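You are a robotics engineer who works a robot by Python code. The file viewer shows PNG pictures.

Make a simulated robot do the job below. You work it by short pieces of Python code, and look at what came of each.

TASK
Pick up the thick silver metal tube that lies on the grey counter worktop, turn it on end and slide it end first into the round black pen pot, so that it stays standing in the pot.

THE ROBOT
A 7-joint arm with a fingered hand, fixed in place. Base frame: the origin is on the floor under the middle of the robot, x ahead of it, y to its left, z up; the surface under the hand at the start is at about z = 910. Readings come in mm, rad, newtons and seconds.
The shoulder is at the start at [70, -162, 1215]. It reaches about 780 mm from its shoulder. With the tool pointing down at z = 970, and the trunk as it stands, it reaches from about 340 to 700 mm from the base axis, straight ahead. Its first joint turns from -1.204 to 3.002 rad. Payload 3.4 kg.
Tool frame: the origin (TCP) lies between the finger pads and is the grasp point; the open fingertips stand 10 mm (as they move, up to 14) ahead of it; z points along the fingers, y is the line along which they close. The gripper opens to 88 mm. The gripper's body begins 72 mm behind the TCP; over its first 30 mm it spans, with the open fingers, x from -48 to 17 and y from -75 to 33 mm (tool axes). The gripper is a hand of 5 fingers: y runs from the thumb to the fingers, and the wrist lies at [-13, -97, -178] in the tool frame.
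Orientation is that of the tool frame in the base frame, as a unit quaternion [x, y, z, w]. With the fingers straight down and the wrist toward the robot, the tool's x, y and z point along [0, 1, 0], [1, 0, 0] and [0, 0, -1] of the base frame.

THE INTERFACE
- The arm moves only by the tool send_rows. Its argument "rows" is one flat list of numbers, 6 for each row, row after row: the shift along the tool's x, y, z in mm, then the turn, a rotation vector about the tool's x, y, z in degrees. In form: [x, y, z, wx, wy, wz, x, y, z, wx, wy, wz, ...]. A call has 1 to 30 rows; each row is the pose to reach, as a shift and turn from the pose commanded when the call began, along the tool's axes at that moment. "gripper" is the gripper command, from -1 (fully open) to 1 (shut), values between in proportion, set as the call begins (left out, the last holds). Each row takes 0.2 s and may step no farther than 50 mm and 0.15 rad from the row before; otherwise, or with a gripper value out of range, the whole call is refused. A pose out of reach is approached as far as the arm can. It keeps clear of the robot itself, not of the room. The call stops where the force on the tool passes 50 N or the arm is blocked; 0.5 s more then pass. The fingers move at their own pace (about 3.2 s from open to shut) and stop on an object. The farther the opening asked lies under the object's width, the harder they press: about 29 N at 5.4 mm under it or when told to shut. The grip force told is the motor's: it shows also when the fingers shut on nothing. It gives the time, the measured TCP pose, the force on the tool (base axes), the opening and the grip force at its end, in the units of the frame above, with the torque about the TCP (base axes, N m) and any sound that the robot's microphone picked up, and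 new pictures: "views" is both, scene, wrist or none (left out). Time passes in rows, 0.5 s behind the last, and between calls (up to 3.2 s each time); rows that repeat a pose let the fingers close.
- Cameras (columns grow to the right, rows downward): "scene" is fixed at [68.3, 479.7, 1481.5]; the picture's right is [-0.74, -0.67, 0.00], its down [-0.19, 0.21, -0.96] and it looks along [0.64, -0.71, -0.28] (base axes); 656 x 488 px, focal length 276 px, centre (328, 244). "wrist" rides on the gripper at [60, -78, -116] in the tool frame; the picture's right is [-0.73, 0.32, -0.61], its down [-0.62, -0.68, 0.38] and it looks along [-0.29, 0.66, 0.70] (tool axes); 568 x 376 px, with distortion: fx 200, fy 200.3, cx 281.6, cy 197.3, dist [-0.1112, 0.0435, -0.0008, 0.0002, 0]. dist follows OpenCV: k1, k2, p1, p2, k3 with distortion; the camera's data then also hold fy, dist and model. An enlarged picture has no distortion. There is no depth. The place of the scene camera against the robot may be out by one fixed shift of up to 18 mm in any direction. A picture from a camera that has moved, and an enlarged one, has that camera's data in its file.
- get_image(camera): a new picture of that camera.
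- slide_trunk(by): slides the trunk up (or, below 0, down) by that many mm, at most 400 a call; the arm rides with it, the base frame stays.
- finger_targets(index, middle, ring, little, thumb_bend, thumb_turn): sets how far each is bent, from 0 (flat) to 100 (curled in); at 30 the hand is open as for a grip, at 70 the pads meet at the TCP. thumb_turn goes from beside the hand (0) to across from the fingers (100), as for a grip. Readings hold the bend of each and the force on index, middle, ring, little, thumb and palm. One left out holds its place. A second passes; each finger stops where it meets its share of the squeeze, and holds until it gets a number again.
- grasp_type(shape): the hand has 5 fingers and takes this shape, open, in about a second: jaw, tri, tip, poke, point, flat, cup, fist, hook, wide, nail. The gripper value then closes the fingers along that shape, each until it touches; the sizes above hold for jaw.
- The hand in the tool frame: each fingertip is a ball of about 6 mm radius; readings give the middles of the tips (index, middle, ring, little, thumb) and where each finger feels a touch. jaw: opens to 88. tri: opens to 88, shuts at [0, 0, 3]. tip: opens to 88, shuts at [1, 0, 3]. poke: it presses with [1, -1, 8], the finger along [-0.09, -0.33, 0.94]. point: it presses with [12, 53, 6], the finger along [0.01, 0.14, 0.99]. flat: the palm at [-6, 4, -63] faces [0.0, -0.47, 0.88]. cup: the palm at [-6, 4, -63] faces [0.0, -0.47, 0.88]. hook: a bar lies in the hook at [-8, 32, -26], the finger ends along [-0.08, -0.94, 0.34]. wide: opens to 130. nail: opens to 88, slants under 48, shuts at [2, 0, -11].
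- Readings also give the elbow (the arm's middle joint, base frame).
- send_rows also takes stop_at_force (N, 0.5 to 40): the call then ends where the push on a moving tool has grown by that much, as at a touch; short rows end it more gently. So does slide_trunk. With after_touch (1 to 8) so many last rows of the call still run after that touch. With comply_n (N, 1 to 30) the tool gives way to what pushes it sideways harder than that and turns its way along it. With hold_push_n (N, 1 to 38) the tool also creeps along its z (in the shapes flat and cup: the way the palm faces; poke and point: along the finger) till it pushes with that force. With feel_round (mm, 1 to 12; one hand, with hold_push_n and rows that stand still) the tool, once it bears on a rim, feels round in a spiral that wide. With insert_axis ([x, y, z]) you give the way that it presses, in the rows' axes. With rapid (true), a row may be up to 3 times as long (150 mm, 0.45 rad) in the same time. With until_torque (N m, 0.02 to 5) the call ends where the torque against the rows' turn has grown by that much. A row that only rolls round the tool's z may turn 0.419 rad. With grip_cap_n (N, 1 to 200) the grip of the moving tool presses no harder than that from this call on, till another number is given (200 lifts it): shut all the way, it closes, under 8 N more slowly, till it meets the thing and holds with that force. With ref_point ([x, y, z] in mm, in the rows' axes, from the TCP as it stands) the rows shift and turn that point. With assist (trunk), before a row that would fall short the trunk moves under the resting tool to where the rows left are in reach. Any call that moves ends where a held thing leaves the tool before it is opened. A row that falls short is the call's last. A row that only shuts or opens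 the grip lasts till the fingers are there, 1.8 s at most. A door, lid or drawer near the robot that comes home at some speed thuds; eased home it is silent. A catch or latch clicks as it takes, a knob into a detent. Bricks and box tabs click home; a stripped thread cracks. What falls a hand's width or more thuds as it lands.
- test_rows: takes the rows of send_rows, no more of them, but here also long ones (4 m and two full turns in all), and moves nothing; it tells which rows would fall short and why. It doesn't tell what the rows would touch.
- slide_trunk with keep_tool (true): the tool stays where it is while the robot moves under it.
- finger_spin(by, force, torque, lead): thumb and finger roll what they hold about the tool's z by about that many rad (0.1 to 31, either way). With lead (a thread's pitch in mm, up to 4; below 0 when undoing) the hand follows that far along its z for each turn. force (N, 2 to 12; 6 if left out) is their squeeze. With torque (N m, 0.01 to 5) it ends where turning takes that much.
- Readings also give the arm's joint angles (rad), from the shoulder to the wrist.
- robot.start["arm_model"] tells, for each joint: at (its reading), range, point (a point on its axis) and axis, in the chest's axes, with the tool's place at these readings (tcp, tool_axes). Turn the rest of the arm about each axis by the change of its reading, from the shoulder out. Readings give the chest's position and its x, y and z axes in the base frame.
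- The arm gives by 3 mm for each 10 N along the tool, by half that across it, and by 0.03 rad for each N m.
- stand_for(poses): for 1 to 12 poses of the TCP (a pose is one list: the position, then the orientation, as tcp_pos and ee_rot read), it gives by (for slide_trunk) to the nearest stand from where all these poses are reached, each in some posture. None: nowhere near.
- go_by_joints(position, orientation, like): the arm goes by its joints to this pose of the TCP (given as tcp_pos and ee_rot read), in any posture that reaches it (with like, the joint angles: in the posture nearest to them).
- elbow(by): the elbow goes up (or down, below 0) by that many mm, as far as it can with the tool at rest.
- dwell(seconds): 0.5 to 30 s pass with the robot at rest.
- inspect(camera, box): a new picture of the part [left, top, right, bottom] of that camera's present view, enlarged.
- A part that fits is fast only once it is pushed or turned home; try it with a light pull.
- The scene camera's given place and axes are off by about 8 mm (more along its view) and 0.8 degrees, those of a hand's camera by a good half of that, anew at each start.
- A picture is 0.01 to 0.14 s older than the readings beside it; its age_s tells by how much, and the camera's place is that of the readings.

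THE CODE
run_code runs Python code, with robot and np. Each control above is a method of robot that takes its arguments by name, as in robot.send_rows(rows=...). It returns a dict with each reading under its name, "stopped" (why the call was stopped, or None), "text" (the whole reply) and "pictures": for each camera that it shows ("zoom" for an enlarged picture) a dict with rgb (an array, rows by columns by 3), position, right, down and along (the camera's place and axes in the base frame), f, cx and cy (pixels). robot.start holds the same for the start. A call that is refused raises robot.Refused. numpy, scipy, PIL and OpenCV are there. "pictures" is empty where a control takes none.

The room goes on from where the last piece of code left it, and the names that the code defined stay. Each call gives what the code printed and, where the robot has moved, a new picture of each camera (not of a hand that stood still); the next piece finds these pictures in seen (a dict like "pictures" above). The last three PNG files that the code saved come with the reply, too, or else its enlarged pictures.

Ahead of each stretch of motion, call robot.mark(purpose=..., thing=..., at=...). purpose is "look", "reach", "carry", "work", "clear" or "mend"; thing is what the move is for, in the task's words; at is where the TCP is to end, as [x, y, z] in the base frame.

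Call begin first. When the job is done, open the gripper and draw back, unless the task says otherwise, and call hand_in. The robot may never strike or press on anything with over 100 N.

Request:
begin()

```text
The code runs in /workdir/runs/start0.
t: 0.0
tcp_pos: [547.8, -29.4, 1213.8]
ee_rot: [0.706, 0.708, 0.001, 0.0]
contact_force: [-0.3, 0.2, -0.4]
ft_torque: [0.0, -0.01, -0.02]
finger_gap: 87.7
gripper_force: 0.0
shape: jaw
bend: [30.0, 30.0, 30.0, 30.0, 30.0, 97.0]
finger forces: [0.0, 0.0, 0.0, 0.1, 0.1, 0.0]
fingertips: [[5.0, 49.0, 1.9], [-9.7, 50.1, 2.7], [-23.5, 49.8, -0.5], [-35.8, 48.1, -15.8], [-0.7, -50.5, 1.3]]
joint angles: [2.084, 0.443, -1.682, 1.618, -1.7, 1.41, -1.948]
elbow: [325.3, -272.9, 1358.0]
trunk travel left (down, up): [-701.0, 239.0]
chest position: [1.0, -1.7, 1214.7]
chest axes: [[1.0, 0.0002, -0.001], [-0.0002, 1.0, 0.0012], [0.001, -0.0012, 1.0]]
at 0 s; pictures: scene, wrist
```

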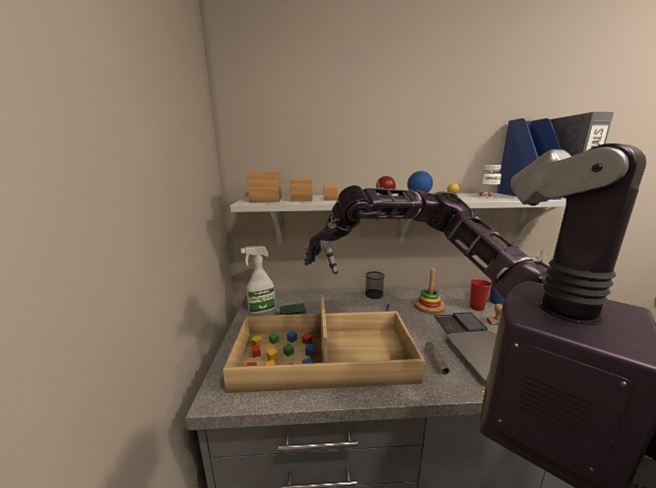

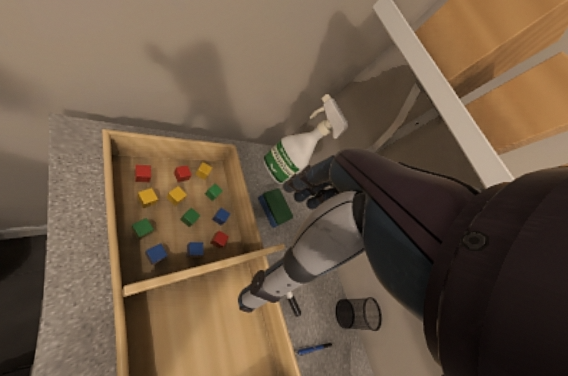

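```python
import json
print(robot.start.keys())
print(robot.start['arm_model'])
for k,p in robot.start['pictures'].items():
    print(k,{a:b for a,b in p.items() if a!='rgb'})
z1=robot.inspect(camera='scene',box=[340,250,520,390])
z2=robot.inspect(camera='scene',box=[400,325,480,385])
z3=robot.inspect(camera='scene',box=[340,260,420,320])
print(z1['text'])
```

```text
dict_keys(['stopped', 'text', 't', 'tcp_pos', 'ee_rot', 'contact_force', 'ft_torque', 'finger_gap', 'gripper_force', 'shape', 'bend', 'finger forces', 'fingertips', 'joint angles', 'elbow', 'trunk travel left (down, up)', 'chest position', 'chest axes', 'pictures', 'arm_model'])
{'at': [2.08462, 0.44366, -1.68162, 1.61844, -1.69978, 1.41023, -1.94866], 'range': [[-1.15192, 2.96706], [-0.40143, 2.56563], [-2.56563, 2.56563], [0.03491, 2.51327], [-2.86234, 2.86234], [-1.41372, 1.41372], [-3.00197, 3.00197]], 'point': [[68.8, -93.6, 0.2], [68.8, -160.2, 0.3], [141.7, -199.9, 41.5], [323.8, -267.0, 141.0], [379.2, -201.4, 161.5], [448.0, -38.6, 177.7], [481.2, -38.7, 133.9]], 'axis': [[0.0, -1.0, 0.0012], [0.4924, -0.0011, -0.8704], [0.7861, -0.4288, 0.4453], [-0.4481, 0.101, 0.8883], [0.3879, 0.9172, 0.0914], [-0.7411, 0.3693, -0.5607], [0.6029, -0.0011, -0.7978]], 'slides': [False, False, False, False, False, False, False], 'tcp': [545.2, -26.2, 0.0], 'tool_axes': [[0.001, 1.0, -0.0006], [1.0, -0.001, 0.0014], [0.0014, -0.0006, -1.0]]}
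scene {'position': array([  68.3,  479.7, 1481.5]), 'right': array([-0.7444, -0.6677,  0.    ]), 'down': array([-0.1882,  0.2098, -0.9595]), 'along': array([ 0.6407, -0.7142, -0.2818]), 'f': 275.8, 'cx': 328.0, 'cy': 244.0, 'age_s': 0.101}
wrist {'position': array([ 468.7,   30.8, 1328.9]), 'right': array([ 0.3232, -0.7274,  0.6053]), 'down': array([-0.6832, -0.622 , -0.3827]), 'along': array([ 0.6549, -0.2898, -0.698 ]), 'f': 200.0, 'cx': 281.6, 'cy': 197.3, 'fy': 200.3, 'dist': array([-0.1112,  0.0435, -0.0008,  0.0002,  0.    ]), 'model': 'radial', 'age_s': 0.077}
3.49 times; it has an f, cx and cy of its own
at 0 s; pictures: 002_zoom.png, 003_zoom.png, 004_zoom.png
```

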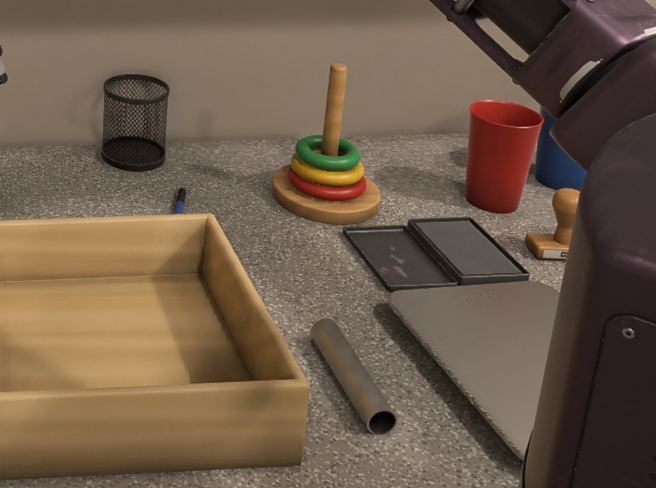

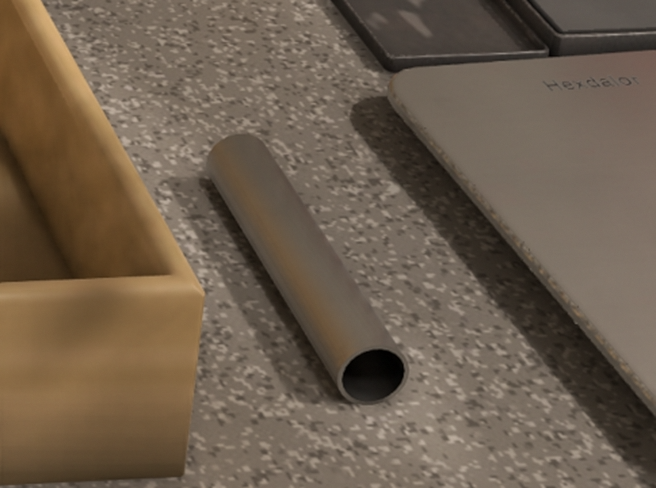

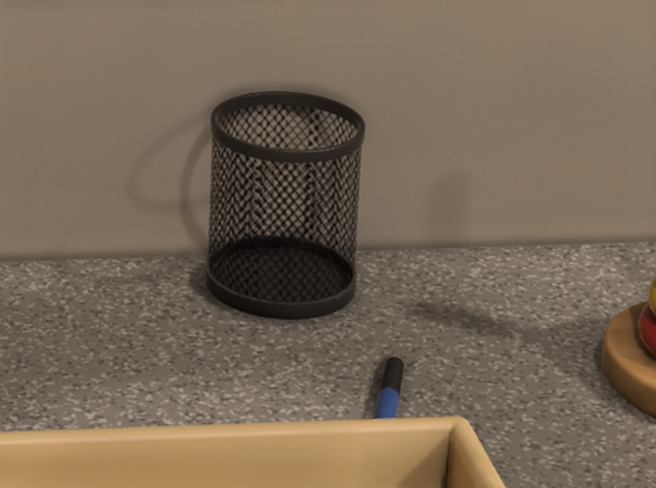

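```python
from scipy.spatial.transform import Rotation as Rot
import cv2
from PIL import Image
def ray(p,u,v):
    if 'dist' in p and p.get('dist') is not None:
        K=np.array([[p['f'],0,p['cx']],[0,p.get('fy',p['f']),p['cy']],[0,0,1]])
        x,y=cv2.undistortPoints(np.array([[[u,v]]],float),K,np.array(p['dist'])).ravel()
    else:
        x=(u-p['cx'])/p['f']; y=(v-p['cy'])/p['f']
    d=np.array(p['along'])+x*np.array(p['right'])+y*np.array(p['down'])
    return np.array(p['position'],float),d/np.linalg.norm(d)
def onz(p,u,v,z):
    o,d=ray(p,u,v); return o+d*(z-o[2])/d[2]
def proj(p,P):
    q=np.array(P,float)-p['position']
    x=q@p['right']/(q@p['along']); y=q@p['down']/(q@p['along'])
    if 'dist' in p and p.get('dist') is not None:
        k1,k2,p1,p2,k3=p['dist']; r2=x*x+y*y; s=1+k1*r2+k2*r2*r2+k3*r2**3
        x,y=x*s+2*p1*x*y+p2*(r2+2*x*x), y*s+p1*(r2+2*y*y)+2*p2*x*y
    return np.array([p['cx']+p['f']*x,p['cy']+p.get('fy',p['f'])*y]).T
def tri(*rays):
    A=np.zeros((3,3));b=np.zeros(3)
    for o,d in rays:
        M=np.eye(3)-np.outer(d,d);A+=M;b+=M@o
    P=np.linalg.solve(A,b)
    return P,[round(float(np.linalg.norm(np.cross(P-o,d))),1) for o,d in rays]
np.set_printoptions(precision=3,suppress=True)
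Z1,Z2,Z3=[z['pictures']['zoom'] for z in (z1,z2,z3)]
print({a:b for a,b in Z2.items() if a!='rgb'})
S0=robot.start['pictures']['scene'];W0=robot.start['pictures']['wrist']
for z in (900,910):
    print(z,'tube near',onz(Z2,373,376,z+12),'far',onz(Z2,238,158,z+12))
    print('width',np.linalg.norm(onz(Z2,338,378,z+12)-onz(Z2,409,372,z+12)))
    print('pot bottom',onz(Z3,281,285,z),onz(Z3,206,280,z),onz(Z3,356,290,z))
    print('tray corner bottom',onz(Z2,184,477,z))
    print('wall', onz(Z3,0,260,z),onz(Z3,650,241,z))
z4=robot.inspect(camera='wrist',box=[280,270,420,370])
Z4=z4['pictures']['zoom']
z5=robot.inspect(camera='scene',box=[200,150,560,420])
Z5=z5['pictures']['zoom']
z6=robot.inspect(camera='wrist',box=[0,0,568,376])
Z6=z6['pictures']['zoom']
```

```text
{'position': array([  68.3,  479.7, 1481.5]), 'right': array([-0.744, -0.668,  0.   ]), 'down': array([-0.188,  0.21 , -0.96 ]), 'along': array([ 0.641, -0.714, -0.282]), 'f': 2243.2, 'cx': -582.9, 'cy': -658.8, 'age_s': 0.101}
900 tube near [ 254.356 -229.36   912.   ] far [ 338.768 -316.252  912.   ]
width 26.246622107098805
pot bottom [ 677.37  -516.906  900.   ] [ 712.407 -493.77   900.   ] [ 642.658 -539.828  900.   ]
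tray corner bottom [ 288.677 -153.782  900.   ]
wall [ 815.464 -435.285  900.   ] [ 546.628 -709.896  900.   ]
910 tube near [ 251.089 -216.909  922.   ] far [ 334.018 -302.276  922.   ]
width 25.7857507794939
pot bottom [ 666.896 -499.768  910.   ] [ 701.33 -477.03  910.  ] [ 632.781 -522.295  910.   ]
tray corner bottom [ 284.888 -142.888  910.   ]
wall [ 802.615 -419.55   910.   ] [ 538.403 -689.439  910.   ]
at 0 s; pictures: 005_zoom.png, 006_zoom.png, 007_zoom.png
```

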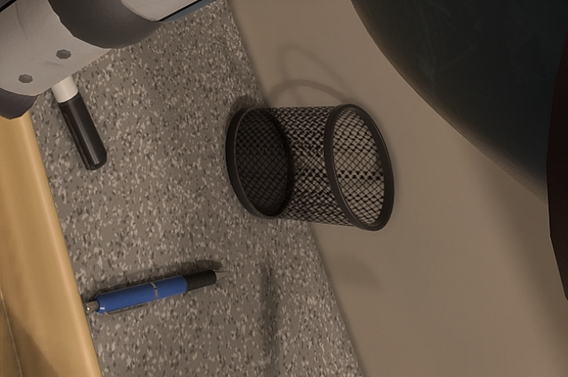

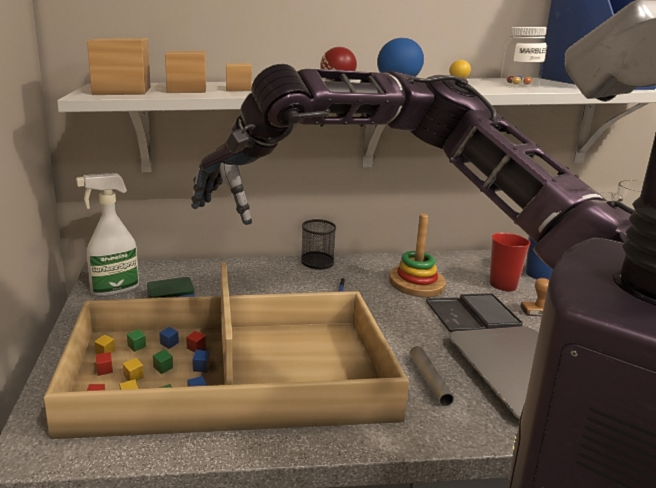

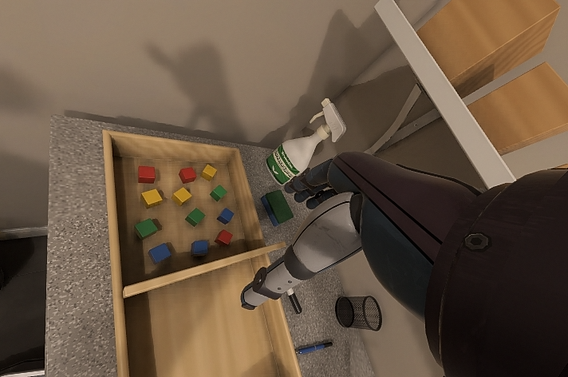

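```python
print('pot top',tri(ray(Z3,288,124),ray(Z4,360,167)))
print('pot bot',tri(ray(Z3,281,280),ray(Z4,259,163)))
print('pen tip',tri(ray(Z3,395,359),ray(Z4,215,277)))
print('tray far left top',tri(ray(Z5,86,301),ray(Z6,238,148)))
print('tray near left top',tri(ray(Z5,46,398),ray(Z6,102,129)))
print('divider far top',tri(ray(Z5,224,263),ray(Z6,286,246)))
print('shelf left front top',tri(ray(Z5,58,100),ray(Z6,389,-4)))
print('shelf left front bot',tri(ray(Z5,59,111),ray(Z6,375,7)))
print('red cube',tri(ray(Z5,196,337),ray(Z6,225,237)))
for n,uv in dict(tray_nr_top=(307,382),tray_fr_top=(213,214)).items():
    for z in (980,990): print(n,onz(Z1,*uv,z))
for n,uv in dict(lap_corner=(390,295),lap_near=(522,458)).items():
    for z in (910,920): print(n,onz(Z1,*uv,z))
print('stack',onz(Z1,326,195,905), 'red cup',onz(Z1,494,200,900))
z7=robot.inspect(camera='scene',box=[220,160,460,280]);Z7=z7['pictures']['zoom']
z8=robot.inspect(camera='scene',box=[290,180,400,285]);Z8=z8['pictures']['zoom']
```

```text
pot top (array([ 661.593, -484.657, 1009.524]), [3.9, 3.9])
pot bot (array([ 660.247, -483.62 ,  919.292]), [3.3, 3.3])
pen tip (array([ 568.874, -448.144,  919.004]), [3.1, 3.1])
tray far left top (array([820.082,  52.829, 986.537]), [0.5, 0.5])
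tray near left top (array([648.961, 225.321, 980.934]), [0.4, 0.4])
divider far top (array([ 636.475, -128.482, 1058.346]), [1.6, 1.6])
shelf left front top (array([ 909.886,   20.604, 1346.865]), [1.5, 1.5])
shelf left front bot (array([ 901.278,   25.481, 1328.07 ]), [1.7, 1.7])
red cube (array([632.613, -48.063, 944.517]), [0.2, 0.2])
tray_nr_top [ 290.363 -149.896  980.   ]
tray_nr_top [ 285.935 -137.342  990.   ]
tray_fr_top [ 465.14  -326.577  980.   ]
tray_fr_top [ 457.227 -310.5    990.   ]
lap_corner [ 312.947 -415.46   910.   ]
lap_corner [ 308.666 -399.797  920.   ]
lap_near [ 159.68  -265.992  910.   ]
lap_near [ 158.081 -252.944  920.   ]
stack [ 444.762 -578.291  905.   ] red cup [ 292.519 -710.685  900.   ]
at 0 s; pictures: 008_zoom.png, 009_zoom.png
```

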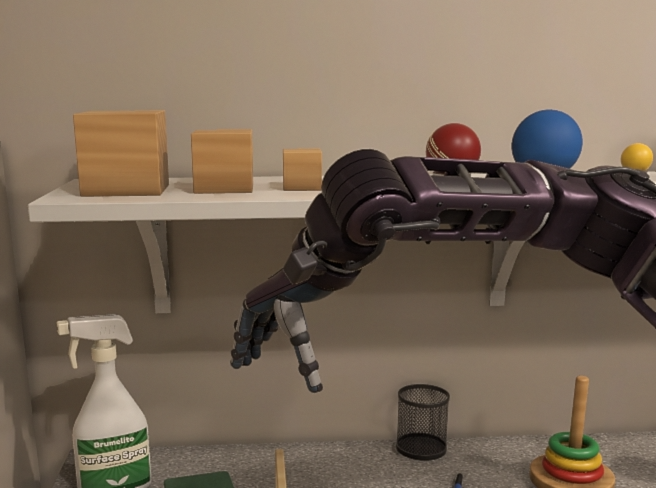

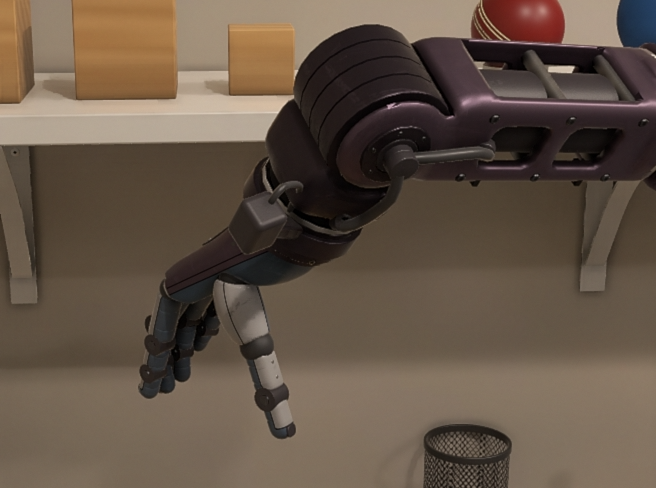

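```python
from scipy.optimize import least_squares
def circle(c,n,r,N=90):
    n=np.array(n,float);n/=np.linalg.norm(n)
    a=np.cross(n,[0,0,1.]) if abs(n[2])<.9 else np.cross(n,[1.,0,0]); a/=np.linalg.norm(a);b=np.cross(n,a)
    t=np.linspace(0,2*np.pi,N)[:,None]
    return np.array(c)+r*(np.cos(t)*a+np.sin(t)*b)
def dcurve(uv,pts):
    A=uv[:-1];B=uv[1:];out=[]
    for p in np.array(pts,float):
        t=np.clip(((p-A)*(B-A)).sum(1)/((B-A)**2).sum(1),0,1)
        out.append(np.linalg.norm(A+t[:,None]*(B-A)-p,axis=1).min())
    return np.array(out)
def overlay(p,curves,name,s=2,crop=None):
    im=cv2.resize(np.ascontiguousarray(p['rgb']).astype(np.uint8),None,fx=s,fy=s,interpolation=cv2.INTER_CUBIC)
    for c in curves:
        uv=(proj(p,c)+0.5)*s-0.5
        cv2.polylines(im,[np.round(uv*16).astype(np.int32)],False,(0,255,0),1,cv2.LINE_AA,4)
    if crop: im=im[crop[1]*s:crop[3]*s,crop[0]*s:crop[2]*s]
    Image.fromarray(im).save(name)
near=[(338,380),(409,371),(375,346),(371,405),(349,356),(399,354),(347,398),(399,394)]
far=[(208,161),(214,146),(228,136),(244,133),(258,138)]
def res(q):
    A=np.array([q[0],q[1],910+q[4]]);B=np.array([q[2],q[3],910+q[4]])
    return np.r_[dcurve(proj(Z2,circle(A,B-A,q[4])),near),dcurve(proj(Z2,circle(B,B-A,q[4])),far)]
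r=least_squares(res,[251,-217,334,-302,12.5]);q=r.x;print(q,np.hypot(q[2]-q[0],q[3]-q[1]),np.degrees(np.arctan2(q[3]-q[1],q[2]-q[0])),r.fun)
A=np.array([q[0],q[1],910+q[4]]);B=np.array([q[2],q[3],910+q[4]])
overlay(Z2,[circle(A,B-A,q[4]),circle(B,B-A,q[4])],'a.png')
top=[(210,117),(366,128),(288,91),(245,96),(335,100)]
bot=[(206,280),(355,295),(285,319),(240,311),(325,314)]
def res(q):
    return np.r_[dcurve(proj(Z3,circle([q[0],q[1],q[2]],[0,0,1],q[3])),top),dcurve(proj(Z3,circle([q[0],q[1],910],[0,0,1],q[3])),bot)]
r=least_squares(res,[665,-495,1005,40]);q=r.x;print(q,r.fun)
overlay(Z3,[circle([q[0],q[1],q[2]],[0,0,1],q[3]),circle([q[0],q[1],910],[0,0,1],q[3])],'b.png')
overlay(Z4,[circle([q[0],q[1],q[2]],[0,0,1],q[3]),circle([q[0],q[1],910],[0,0,1],q[3])],'c.png')
st=robot.start
R0=Rot.from_quat(st['ee_rot']);P0=np.array(st['tcp_pos'])
for t in st['fingertips']: print(proj(Z8,P0+R0.apply(t)), proj(Z6,P0+R0.apply(t)))
print('cam',proj(Z8,W0['position']))
```

```text
[ 250.947 -216.689  333.26  -300.807   12.297] 117.69090987952536 -45.621030258496546 [0.154 0.524 0.291 0.272 1.23  1.289 0.717 1.228 0.381 0.284 0.12  0.168
 0.706]
[ 668.337 -501.021 1007.578   41.477] [1.379 0.004 0.969 1.539 0.663 1.339 0.02  0.368 0.703 0.981]
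[154.806 385.805] [293.4   188.623]
[170.795 380.419] [303.633 197.557]
[186.846 369.989] [315.23  205.041]
[202.346 342.489] [335.034 208.468]
[286.899 423.719] [255.626 297.475]
cam [252.458 249.623]
at 0 s; pictures: a.png, b.png, c.png
```

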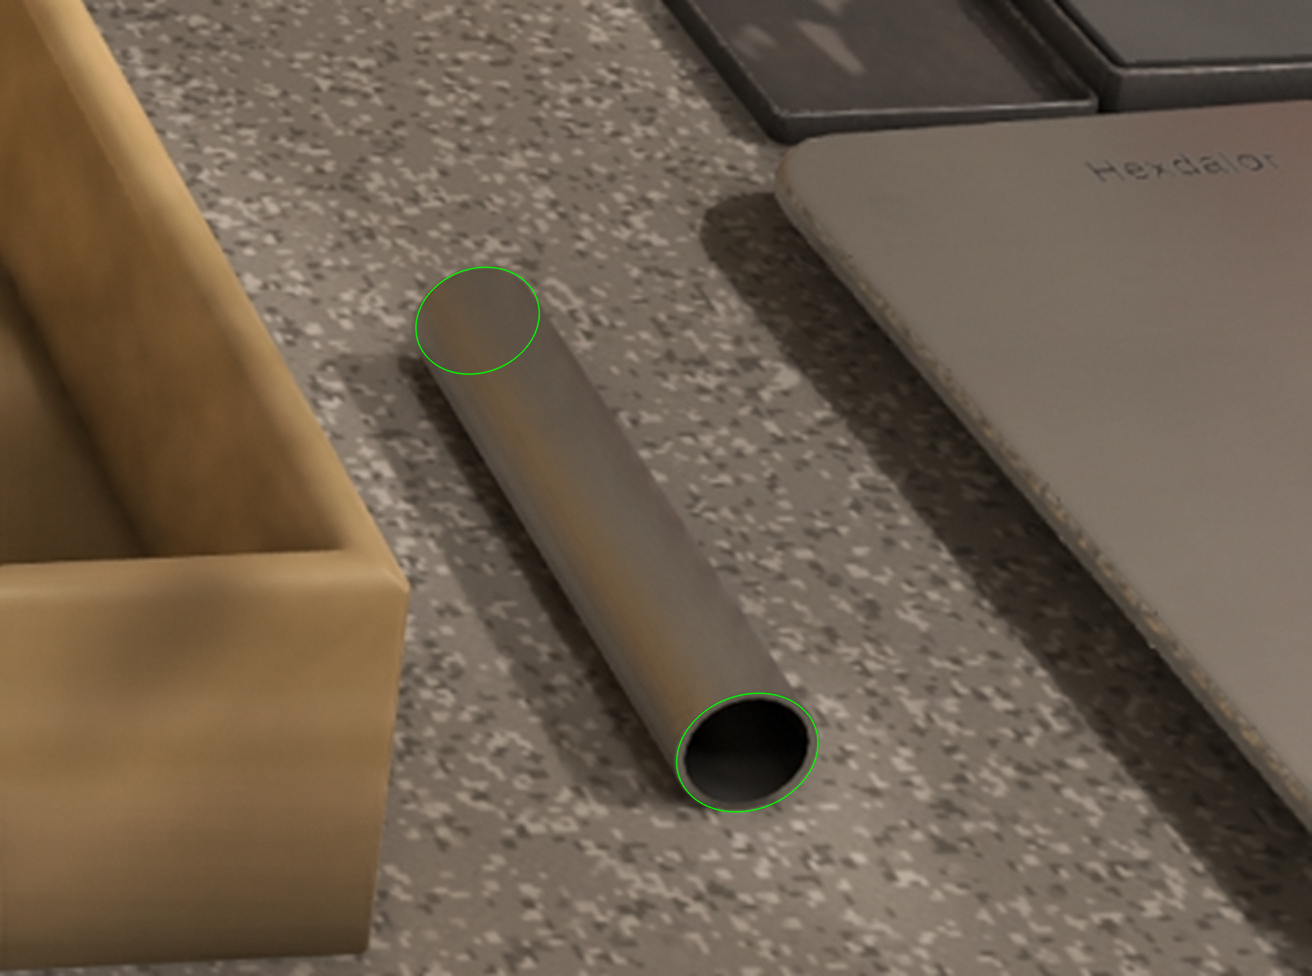

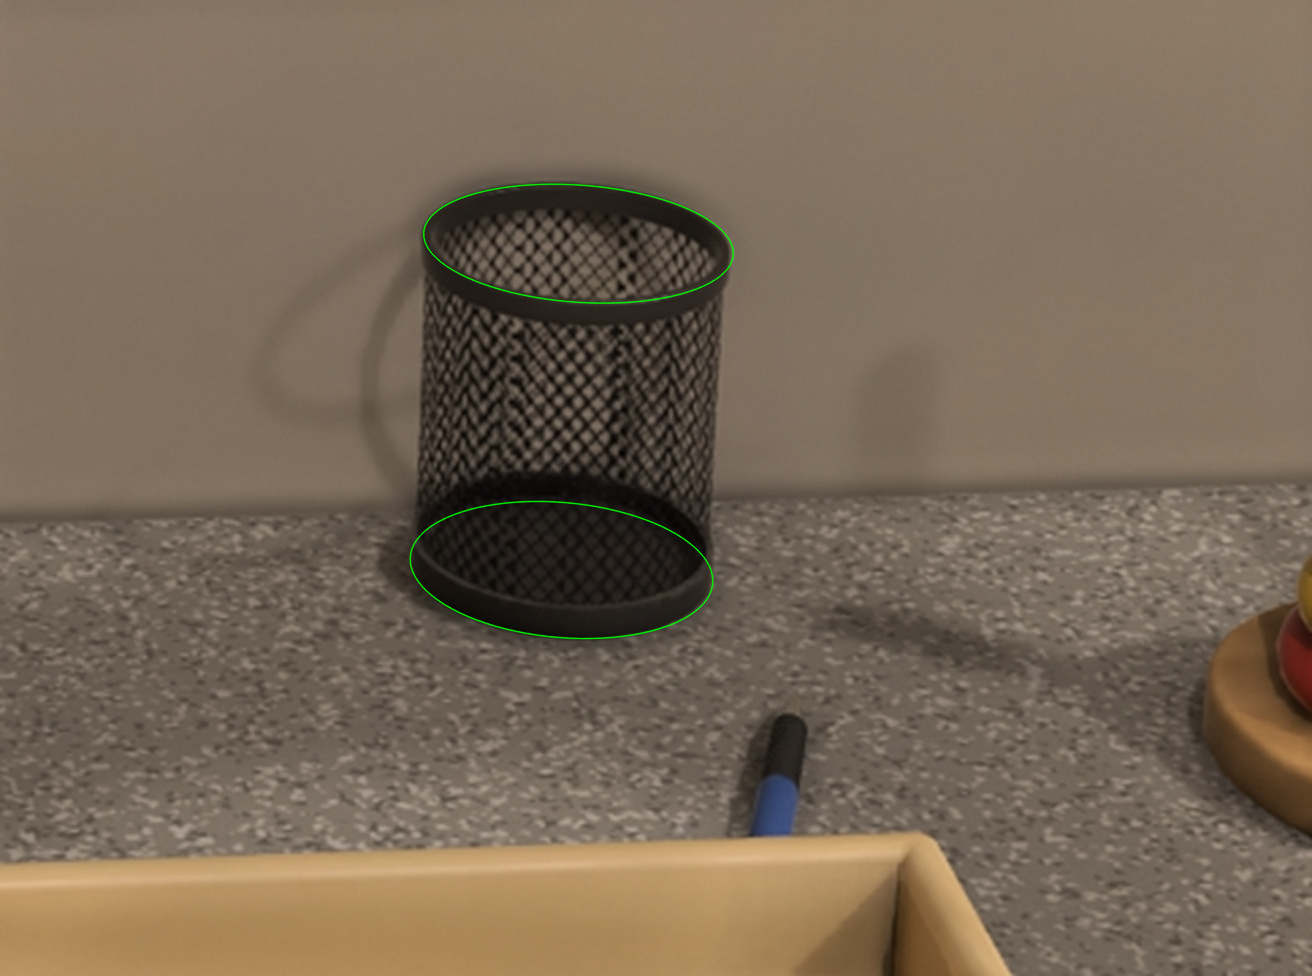

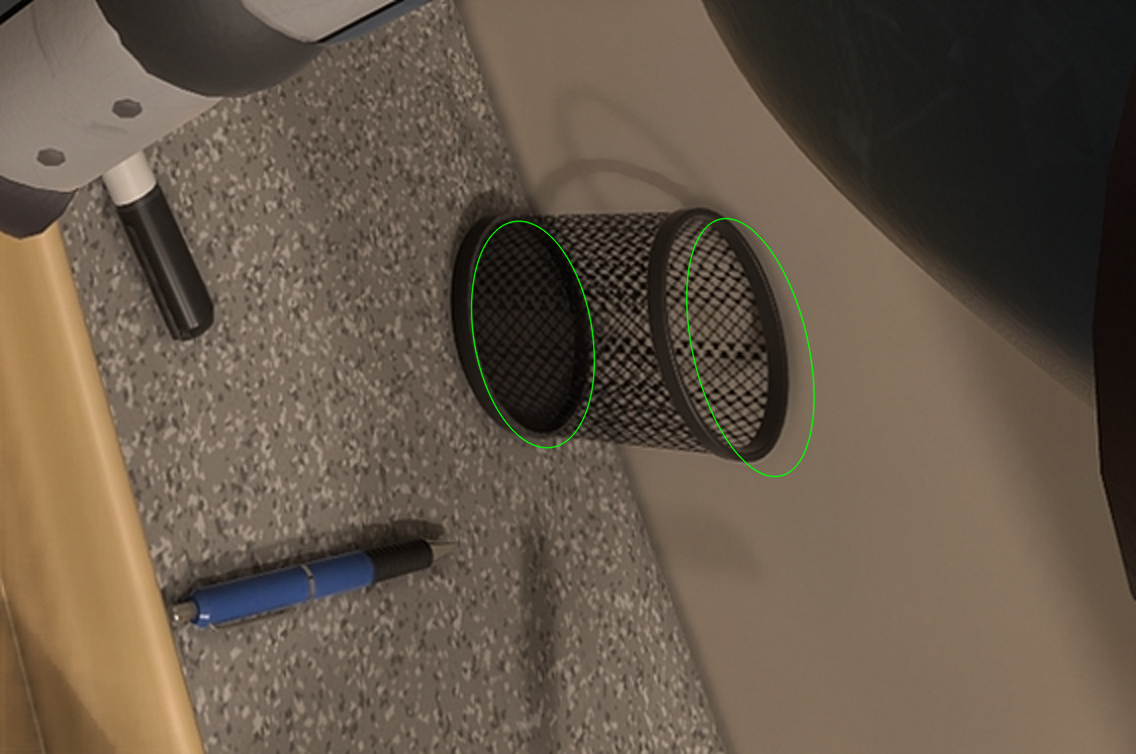

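```python
AM=robot.start['arm_model'];q_at=np.array(AM['at']);RNG=np.array(AM['range'])
PT=np.array(AM['point']);AX=np.array(AM['axis']);AX/=np.linalg.norm(AX,axis=1)[:,None]
CH=np.array(st['chest position'])
def fk(q,dz=0):
    R=np.eye(3);t=np.zeros(3);pts=[]
    for i in range(7):
        pts.append(R@PT[i]+t)
        Ri=Rot.from_rotvec(AX[i]*(q[i]-q_at[i])).as_matrix()
        t=t+R@(PT[i]-Ri@PT[i]);R=R@Ri
    off=CH+[0,0,dz]
    return R@np.array(AM['tcp'])+t+off,R@np.array(AM['tool_axes']).T,np.array(pts)+off
def ik(P,R,q0,dz=0,w=0.5):
    def f(q):
        p,r,_=fk(q,dz)
        return np.r_[p-P,200*Rot.from_matrix(r@R.T).as_rotvec(),w*(q-q0)]
    s=least_squares(f,np.clip(q0,RNG[:,0]+1e-3,RNG[:,1]-1e-3),bounds=(RNG[:,0],RNG[:,1]),max_nfev=60)
    return s.x,np.linalg.norm(s.fun[:6])
UP=np.array([0,0,1.])
def hd(deg): return np.array([np.cos(np.radians(deg)),np.sin(np.radians(deg)),0])
U=hd(-45.6);V=np.cross(UP,U)
def frame(x,z): return np.c_[x,np.cross(z,x),z]
def grip_frame(low,appr,a,sgn):
    # low: direction to the tube's lower end, appr: approach direction square to the tube
    a=np.radians(a);z=appr*np.cos(a)+low*np.sin(a);x=sgn*(low*np.cos(a)-appr*np.sin(a));return frame(x,z)
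POT=np.array([663,-490,1018.])
a=30
opts={'3a pick':(B-16*U,grip_frame(-U,-UP,a,1)),'3b pick':(A+16*U,grip_frame(U,-UP,a,1)),
 '1 pick':(B-16*U,grip_frame(-U,-UP,a,-1)),'2 pick':(A+16*U,grip_frame(U,-UP,a,-1)),
 '3 place -45':(POT,grip_frame(-UP,hd(-45),a,1)),'3 place -65':(POT,grip_frame(-UP,hd(-65),a,1)),'1 place -10':(POT,grip_frame(-UP,hd(-10),a,-1))}
rng=np.random.default_rng(0)
for n,(P,R) in opts.items():
    print(n,robot.stand_for(poses=[list(P)+list(Rot.from_matrix(R).as_quat())])['text'])
    for dz in (0,120,230):
        sols=[]
        for k in range(8):
            q,e=ik(P,R,q_at if k==0 else rng.uniform(RNG[:,0],RNG[:,1]),dz)
            if e<3:
                sols.append((np.linalg.norm(q-q_at),q))
        sols.sort(key=lambda s:s[0])
        print('  ',dz,len(sols),*( (sols[0][1],fk(sols[0][1],dz)[2][3].round(),fk(sols[0][1],dz)[2][5].round()) if sols else ()))
```

```text
3a pick by: 0.0
   0 7 [-0.806  2.116 -0.24   1.828 -2.843 -0.712 -1.747] [ 200. -429. 1302.] [ 323. -429. 1070.]
   120 4 [ 0.748  1.317 -1.555  1.523 -0.581  0.746  1.92 ] [ 142. -454. 1259.] [ 323. -428. 1070.]
   230 4 [ 1.039  0.856 -2.542  1.027 -2.604 -0.861 -2.027] [ 243. -385. 1316.] [ 323. -429. 1070.]
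3b pick by: 200.0
   0 0
   120 0
   230 2 [ 1.07   0.287 -2.523  1.665 -1.997  1.414  1.224] [ 323. -234. 1280.] [ 261.  -89. 1070.]
1 pick by: 0.0
   0 3 [ 1.889 -0.141  2.566  1.729  0.269  1.041 -1.502] [ 370. -134. 1289.] [ 446. -277. 1083.]
   120 7 [ 1.457  0.756 -2.397  1.439 -1.168  1.414 -0.454] [ 304. -360. 1288.] [ 446. -277. 1083.]
   230 5 [ 1.03   0.591 -2.13   0.937 -1.281  1.414 -0.63 ] [ 294. -314. 1293.] [ 446. -277. 1083.]
2 pick by: 100.0
   0 0
   120 4 [ 0.527  1.297 -1.868  2.363 -0.661 -1.049  1.053] [ 118. -452. 1236.] [ 138. -240. 1083.]
   230 5 [-0.684  0.452 -0.119  1.914  0.122 -0.366 -0.551] [ -85. -294. 1211.] [ 138. -240. 1083.]
3 place -45 by: -100.0
   0 6 [ 1.646  1.036 -2.133  1.062 -2.704  0.021 -2.94 ] [ 249. -415. 1214.] [ 490. -454. 1118.]
   120 5 [ 1.013  0.862 -1.351  0.689 -0.116  0.121  0.335] [ 262. -378. 1223.] [ 490. -454. 1118.]
   230 0
3 place -65 by: -100.0
   0 7 [ 1.696  0.934 -2.213  1.144 -2.793  0.482 -2.611] [ 272. -397. 1224.] [ 513. -397. 1118.]
   120 4 [ 0.775  0.682 -0.595  0.811  0.1   -0.391 -0.368] [ 262. -344. 1173.] [ 513. -397. 1118.]
   230 0
1 place -10 by: -100.0
   0 6 [ 1.397  0.931 -1.728  1.147 -2.812  1.035 -0.203] [ 273. -393. 1175.] [ 522. -367. 1096.]
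   120 6 [ 1.215  0.709 -1.94   0.758 -2.862  0.807  0.123] [ 302. -343. 1238.] [ 522. -367. 1096.]
   230 0
at 0 s; pictures: scene, wrist
```

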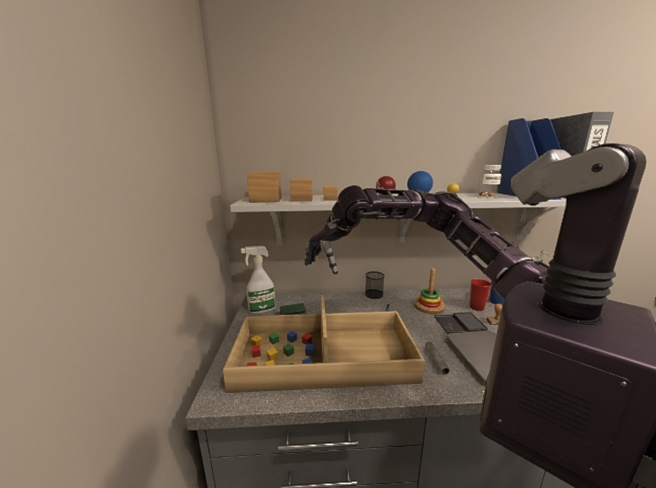

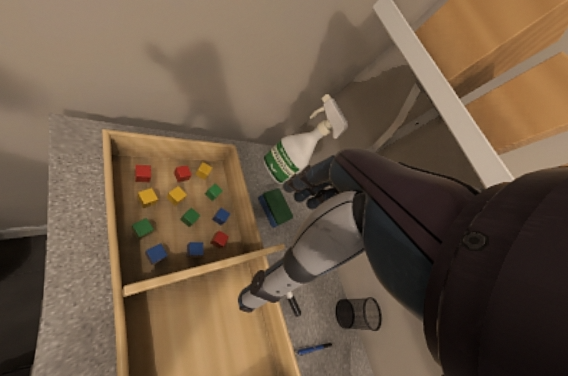

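```python
CMD=[P0.copy(),R0.as_matrix()]
def torows(poses,ref=None):
    P,R=ref or CMD;rows=[]
    for p,r in poses:
        rows+=list(R.T@(np.array(p)-P))+list(np.degrees(Rot.from_matrix(R.T@r).as_rotvec()))
    return [float(x) for x in rows]
for sgn,heads in ((1,(-45,-65,-85)),(-1,(-10,-30))):
  for a in (20,30):
    for h in heads:
        Rg=grip_frame(-U,-UP,a,sgn);Pg=B-16*U;Rp=grip_frame(-UP,hd(h),a,sgn)
        poses=[(Pg+[0,0,150],Rg),(Pg,Rg),(Pg+[0,0,150],Rg),(POT+[0,0,130],Rp),(POT,Rp)]
        t=robot.test_rows(rows=torows(poses))
        print(sgn,a,h,t['text'],'\n')
```

```text
1 20 -45 would fall short: row 1, 2, 3, 4, 5 (row 1: joint 7 at its end (1 is at the shoulder); short by 81.0 mm and 0.175 rad; another posture of the arm reaches the last pose; with assist the robot looks for a place from which the rows are in reach)
fingertips at the last pose, as now bent (base frame): [[695.0, -455.0, 1014.0], [699.0, -458.0, 1026.0], [701.0, -459.0, 1041.0], [692.0, -453.0, 1058.0], [625.0, -525.0, 1019.0]] 

1 20 -65 would fall short: row 1, 2, 3, 4, 5 (row 1: joint 7 at its end (1 is at the shoulder); short by 81.0 mm and 0.175 rad; another posture of the arm reaches the last pose; with assist the robot looks for a place from which the rows are in reach)
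fingertips at the last pose, as now bent (base frame): [[704.0, -469.0, 1014.0], [707.0, -473.0, 1026.0], [708.0, -475.0, 1041.0], [702.0, -466.0, 1058.0], [615.0, -511.0, 1019.0]] 

1 20 -85 would fall short: row 1, 2, 3, 4 (row 1: joint 7 at its end (1 is at the shoulder); short by 81.0 mm and 0.175 rad; another posture of the arm reaches the last pose; with assist the robot looks for a place from which the rows are in reach)
fingertips at the last pose, as now bent (base frame): [[708.0, -485.0, 1014.0], [710.0, -491.0, 1026.0], [710.0, -493.0, 1041.0], [707.0, -482.0, 1058.0], [610.0, -494.0, 1019.0]] 

1 30 -45 would fall short: row 1, 2, 3, 4, 5 (row 1: joint 7 at its end (1 is at the shoulder); short by 91.0 mm and 0.227 rad; another posture of the arm reaches the last pose; with assist the robot looks for a place from which the rows are in reach)
fingertips at the last pose, as now bent (base frame): [[694.0, -454.0, 1014.0], [700.0, -459.0, 1025.0], [703.0, -462.0, 1039.0], [697.0, -458.0, 1058.0], [625.0, -525.0, 1019.0]] 

1 30 -65 would fall short: row 1, 2, 3, 4, 5 (row 1: joint 7 at its end (1 is at the shoulder); short by 91.0 mm and 0.227 rad; another posture of the arm reaches the last pose; with assist the robot looks for a place from which the rows are in reach)
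fingertips at the last pose, as now bent (base frame): [[704.0, -468.0, 1014.0], [708.0, -475.0, 1025.0], [710.0, -479.0, 1039.0], [705.0, -473.0, 1058.0], [615.0, -511.0, 1019.0]] 

1 30 -85 would fall short: row 1, 2, 3, 4 (row 1: joint 7 at its end (1 is at the shoulder); short by 91.0 mm and 0.227 rad; another posture of the arm reaches the last pose; with assist the robot looks for a place from which the rows are in reach)
fingertips at the last pose, as now bent (base frame): [[708.0, -484.0, 1014.0], [710.0, -492.0, 1025.0], [710.0, -496.0, 1039.0], [708.0, -489.0, 1058.0], [610.0, -494.0, 1019.0]] 

-1 20 -10 would fall short: row 1, 2, 3, 4 (row 1: joint 3, 6 at its end (1 is at the shoulder); short by 169.0 mm and 1.082 rad; another posture of the arm reaches the last pose; with assist the robot looks for a place from which the rows are in reach)
fingertips at the last pose, as now bent (base frame): [[654.0, -538.0, 1023.0], [650.0, -538.0, 1010.0], [643.0, -537.0, 998.0], [624.0, -532.0, 991.0], [669.0, -440.0, 1019.0]] 

-1 20 -30 would fall short: row 1, 2, 3, 4, 5 (row 1: joint 3, 6 at its end (1 is at the shoulder); short by 169.0 mm and 1.082 rad; another posture of the arm reaches the last pose; with assist the robot looks for a place from which the rows are in reach)
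fingertips at the last pose, as now bent (base frame): [[638.0, -533.0, 1023.0], [634.0, -532.0, 1010.0], [628.0, -528.0, 998.0], [612.0, -517.0, 991.0], [686.0, -446.0, 1019.0]] 

-1 30 -10 would fall short: row 1, 2, 3, 4 (row 1: joint 3, 6 at its end (1 is at the shoulder); short by 186.0 mm and 1.187 rad; another posture of the arm reaches the last pose; with assist the robot looks for a place from which the rows are in reach)
fingertips at the last pose, as now bent (base frame): [[655.0, -538.0, 1022.0], [649.0, -538.0, 1010.0], [639.0, -536.0, 999.0], [620.0, -531.0, 996.0], [669.0, -440.0, 1019.0]] 

-1 30 -30 would fall short: row 1, 2, 3, 4, 5 (row 1: joint 3, 6 at its end (1 is at the shoulder); short by 186.0 mm and 1.187 rad; another posture of the arm reaches the last pose; with assist the robot looks for a place from which the rows are in reach)
fingertips at the last pose, as now bent (base frame): [[639.0, -534.0, 1022.0], [633.0, -531.0, 1010.0], [624.0, -527.0, 999.0], [608.0, -515.0, 996.0], [686.0, -446.0, 1019.0]]
at 0 s; pictures: scene, wrist
```

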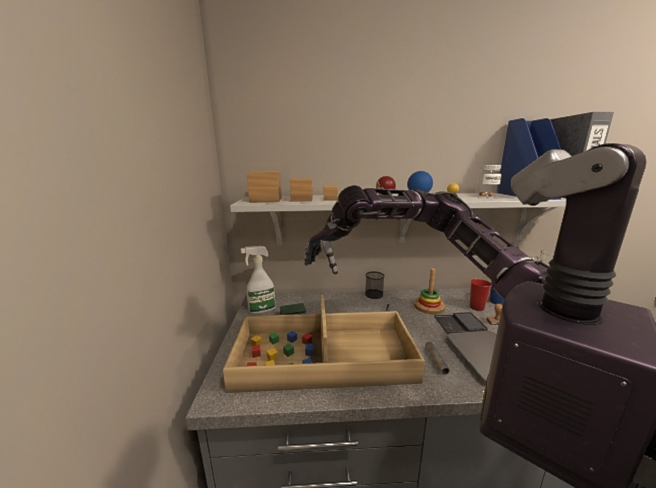

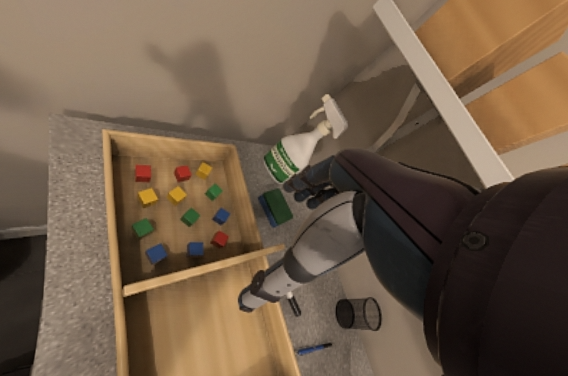

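```python
def margin(q): return np.minimum(q-RNG[:,0],RNG[:,1]-q).min()
def family(P,R,dz,N=40):
    out=[]
    for k in range(N):
        q,e=ik(P,R,rng.uniform(RNG[:,0],RNG[:,1]),dz)
        if e<2 and all(np.abs(q-o).max()>.35 for o in out): out.append(q)
    return sorted(out,key=lambda q:-margin(q))
a=30
Rg=grip_frame(-U,-UP,a,1);Pg=B-16*U
for n,P,R in (('pick',Pg,Rg),('pre',Pg+[0,0,130],Rg),('over',POT+[0,0,125],grip_frame(-UP,hd(-55),a,1)),('place',POT,grip_frame(-UP,hd(-55),a,1))):
    for dz in (0,):
        print(n,dz)
        for q in family(P,R,dz)[:12]: print('   ',q,round(margin(q),2),fk(q,dz)[2][3].round())
```

```text
pick 0
    [ 1.203  1.558 -1.727  1.828 -0.754  0.867  2.273] 0.55 [  98. -470. 1200.]
    [ 0.275  1.553 -0.785  1.828 -0.775  0.879  2.289] 0.53 [  96. -470. 1196.]
    [ 1.277  1.558 -1.803  1.828  2.39  -0.866 -0.871] 0.47 [  98. -470. 1200.]
    [-0.68   1.707  0.032  1.828 -0.542  0.774  2.105] 0.47 [ 119. -468. 1231.]
    [ 1.642  1.555 -2.173  1.828  2.398 -0.862 -0.877] 0.39 [  99. -470. 1201.]
    [-0.806  2.115 -0.238  1.827  0.295  0.712  1.397] 0.35 [ 200. -430. 1302.]
    [-0.9    2.301 -0.346  1.827  0.649  0.816  1.106] 0.25 [ 242. -398. 1318.]
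    [ 1.792  1.553 -2.325  1.828 -0.74   0.859  2.261] 0.24 [ 100. -470. 1202.]
    [-0.911  2.323 -0.359  1.828 -2.456 -0.832 -2.064] 0.24 [ 247. -394. 1319.]
    [-0.287  1.134  0.178  1.828 -1.232  1.296  2.585] 0.12 [  61. -444. 1086.]
    [-1.094  1.595  0.552  1.827  2.415 -0.852 -0.891] 0.06 [ 101. -470. 1204.]
    [ 1.894  0.334  2.43   1.828 -1.845 -1.384 -2.458] 0.03 [ 348. -281. 1286.]
pre 0
    [ 0.423  1.774 -0.647  1.956 -0.638  1.044  2.47 ] 0.37 [  72. -468. 1266.]
    [ 0.265  1.828 -0.547  1.956  2.58  -1.002 -0.744] 0.28 [  76. -464. 1284.]
    [ 1.302  1.683 -1.384  1.957 -0.804  1.165  2.623] 0.25 [  65. -472. 1222.]
    [ 1.51   1.681 -1.571  1.956  2.317 -1.184 -0.499] 0.23 [  64. -472. 1216.]
    [ 1.783  1.685 -1.817  1.957 -0.853  1.211  2.669] 0.2 [  64. -472. 1207.]
    [-0.354  2.377 -0.529  1.956  0.354  0.922  1.526] 0.19 [ 166. -386. 1407.]
    [-1.007  1.439  1.014  1.956  2.248 -1.252 -0.437] 0.15 [  64. -471. 1194.]
    [-0.317  2.333 -0.512  1.956 -2.862 -0.904 -1.545] 0.0 [ 157. -395. 1401.]
    [2.323 0.262 2.285 1.956 1.025 1.414 0.905] 0.0 [ 296. -262. 1402.]
    [2.705 0.663 2.566 1.956 0.516 0.981 1.371] 0.0 [ 190. -364. 1417.]
    [-0.381  1.311  0.544  1.956 -1.026  1.414  2.822] 0.0 [  68. -464. 1146.]
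over 0
    [ 1.793  1.083 -1.835  1.196  1.012 -0.51  -0.48 ] 0.73 [ 236. -422. 1245.]
    [ 1.306  1.047 -1.011  1.196  0.873 -0.736 -0.76 ] 0.68 [ 243. -417. 1184.]
    [ 1.406  1.072 -1.189  1.196 -2.232  0.686  2.444] 0.56 [ 240. -421. 1198.]
    [ 1.096  0.932 -0.566  1.196  0.749 -0.874 -0.942] 0.54 [ 256. -401. 1147.]
    [ 1.1    0.936 -0.576  1.196 -2.39   0.871  2.205] 0.47 [ 255. -401. 1148.]
    [1.978 0.11  2.16  1.196 2.275 0.745 0.223] 0.41 [ 356. -219. 1321.]
    [ 0.985  0.597  0.094  1.196  0.43  -1.102 -1.343] 0.31 [ 297. -338. 1099.]
    [ 1.291  0.109  0.983  1.196 -0.195 -1.184 -2.071] 0.23 [ 367. -219. 1146.]
    [ 1.089  0.317  0.545  1.196  0.118 -1.197 -1.709] 0.22 [ 337. -272. 1103.]
    [-0.859  2.429  0.097  1.195 -0.159 -0.1    1.481] 0.14 [ 267. -362. 1348.]
    [-1.035  2.159  0.723  1.195  1.043 -0.319 -0.197] 0.12 [ 242. -408. 1293.]
    [-0.856  2.5   -0.023  1.195  2.439  0.137 -1.003] 0.07 [ 275. -347. 1356.]
place 0
    [ 1.081  1.02  -1.095  1.131  0.658 -0.455 -0.496] 0.96 [ 238. -412. 1141.]
    [ 1.393  1.053 -1.651  1.131  0.557 -0.345 -0.095] 0.91 [ 244. -416. 1182.]
    [ 0.812  0.861 -0.478  1.131  0.639 -0.617 -0.907] 0.8 [ 241. -388. 1088.]
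    [ 0.736  0.659 -0.052  1.131  0.539 -0.755 -1.23 ] 0.66 [ 256. -350. 1053.]
    [ 1.282  0.026  1.459  1.131 -0.187 -0.957 -2.517] 0.43 [ 366. -198. 1131.]
    [ 1.71   0.987 -2.239  1.131  0.224 -0.262  0.563] 0.33 [ 259. -407. 1224.]
    [ 1.109  1.028 -1.149  1.131 -2.489  0.444  2.681] 0.32 [ 238. -413. 1145.]
    [ 0.741  0.697 -0.124  1.131 -2.58   0.731  1.969] 0.28 [ 252. -358. 1058.]
    [1.543 0.057 1.918 1.131 2.743 0.866 0.251] 0.12 [ 376. -206. 1197.]
    [ 1.849  0.298  2.566  1.131  2.513  0.636 -0.329] 0.0 [ 356. -267. 1272.]
    [ 1.678  1.    -2.173  1.131 -2.862  0.268 -2.674] 0.0 [ 257. -409. 1219.]
    [ 0.836  0.312  0.55   1.131 -2.862  0.926  1.393] 0.0 [ 301. -271. 1039.]
at 0 s; pictures: none, as the robot has not moved
```

```python
def uvz(p): return np.array([p@U,p@V,p[2]]).round()
Ppre=Pg+[0,0,110]
for nm,seed in (('A',[1.3,1.68,-1.45,1.95,-0.8,1.1,2.55]),('C',[1.45,1.68,-1.6,1.95,2.33,-1.1,-0.55])):
    q1,e=ik(Ppre,Rg,np.array(seed));print(nm,q1,e)
    for s in np.linspace(0,1,11):
        p,r,pts=fk(q_at+s*(q1-q_at))
        print('  ',uvz(p),'cam',uvz(p+r@[60,-78,-116]),'wrist',uvz(pts[5]),'elbow',uvz(pts[3]),r[:,2].round(2))
print('tray',uvz(np.array([288,-143,985.])),uvz(np.array([461,-318,985.])),'div',uvz(np.array([636,-128,1058.])),'shelf',uvz(np.array([905,23,1328.])),'pot',uvz(POT),'tube',uvz(A),uvz(B))
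z9=robot.inspect(camera='scene',box=[440,220,656,400])
```

```text
A [ 1.296  1.675 -1.448  1.95  -0.81   1.117  2.575] 7.878616876961147e-05
   [ 402.  371. 1215.] cam [ 304.  357. 1331.] wrist [ 343.  293. 1392.] elbow [ 419.   44. 1356.] [ 0. -0. -1.]
   [ 414.  357. 1189.] cam [ 362.  356. 1332.] wrist [ 386.  270. 1370.] elbow [ 441.   17. 1329.] [-0.07  0.38 -0.92]
   [ 431.  340. 1167.] cam [ 432.  337. 1319.] wrist [ 425.  244. 1345.] elbow [ 458.  -13. 1303.] [ 0.03  0.66 -0.75]
   [ 453.  317. 1144.] cam [ 499.  296. 1287.] wrist [ 459.  213. 1318.] elbow [ 468.  -46. 1278.] [ 0.24  0.78 -0.58]
   [ 476.  284. 1118.] cam [ 549.  235. 1241.] wrist [ 487.  179. 1291.] elbow [ 472.  -81. 1256.] [ 0.49  0.72 -0.5 ]
   [ 492.  243. 1089.] cam [ 571.  162. 1191.] wrist [ 510.  141. 1264.] elbow [ 469. -117. 1237.] [ 0.66  0.53 -0.54]
   [ 499.  194. 1061.] cam [ 562.   88. 1150.] wrist [ 525.  100. 1239.] elbow [ 461. -154. 1222.] [ 0.68  0.29 -0.68]
   [ 493.  144. 1038.] cam [ 531.   25. 1126.] wrist [ 535.   58. 1217.] elbow [ 448. -189. 1213.] [ 0.51  0.11 -0.85]
   [ 476.   97. 1025.] cam [ 490.  -19. 1123.] wrist [ 539.   15. 1200.] elbow [ 430. -223. 1209.] [ 0.22  0.05 -0.97]
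   [ 453.   57. 1023.] cam [ 455.  -42. 1139.] wrist [ 538.  -28. 1187.] elbow [ 409. -255. 1211.] [-0.1   0.14 -0.98]
   [ 432.   28. 1032.] cam [ 438.  -50. 1163.] wrist [ 532.  -69. 1180.] elbow [ 384. -282. 1220.] [-0.35  0.36 -0.87]
C [ 1.454  1.674 -1.591  1.95   2.315 -1.131 -0.552] 5.8252416764604094e-05
   [ 402.  371. 1215.] cam [ 304.  357. 1331.] wrist [ 343.  293. 1392.] elbow [ 419.   44. 1356.] [ 0. -0. -1.]
   [ 344.  367. 1199.] cam [ 326.  342. 1348.] wrist [ 386.  269. 1373.] elbow [ 440.   16. 1333.] [-0.3   0.48 -0.83]
   [ 312.  367. 1236.] cam [ 376.  325. 1367.] wrist [ 425.  242. 1350.] elbow [ 456.  -15. 1310.] [-0.4   0.84 -0.36]
   [ 335.  369. 1293.] cam [ 450.  300. 1365.] wrist [ 458.  211. 1325.] elbow [ 466.  -48. 1287.] [-0.2   0.96  0.21]
   [ 413.  364. 1329.] cam [ 525.  261. 1329.] wrist [ 486.  177. 1299.] elbow [ 470.  -83. 1267.] [0.23 0.77 0.59]
   [ 516.  338. 1316.] cam [ 577.  208. 1265.] wrist [ 509.  140. 1274.] elbow [ 468. -118. 1248.] [0.69 0.37 0.61]
   [ 602.  288. 1248.] cam [ 590.  146. 1194.] wrist [ 525.  100. 1249.] elbow [ 461. -154. 1233.] [ 0.96 -0.04  0.26]
   [ 635.  218. 1152.] cam [ 564.   85. 1138.] wrist [ 535.   58. 1227.] elbow [ 448. -189. 1222.] [ 0.91 -0.29 -0.29]
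   [ 604.  144. 1064.] cam [ 515.   31. 1114.] wrist [ 540.   16. 1207.] elbow [ 431. -223. 1215.] [ 0.56 -0.26 -0.78]
   [ 525.   78. 1019.] cam [ 468.  -13. 1126.] wrist [ 538.  -27. 1192.] elbow [ 409. -254. 1213.] [ 0.08  0.   -1.  ]
   [ 432.   28. 1032.] cam [ 438.  -50. 1163.] wrist [ 532.  -69. 1180.] elbow [ 384. -283. 1215.] [-0.35  0.36 -0.87]
tray [304. 106. 985.] [550. 107. 985.] div [ 536.  365. 1058.] shelf [ 617.  663. 1328.] pot [ 814.  131. 1018.] tube [330.  28. 922.] [448.  28. 922.]
at 0 s; pictures: 029_zoom.png
```

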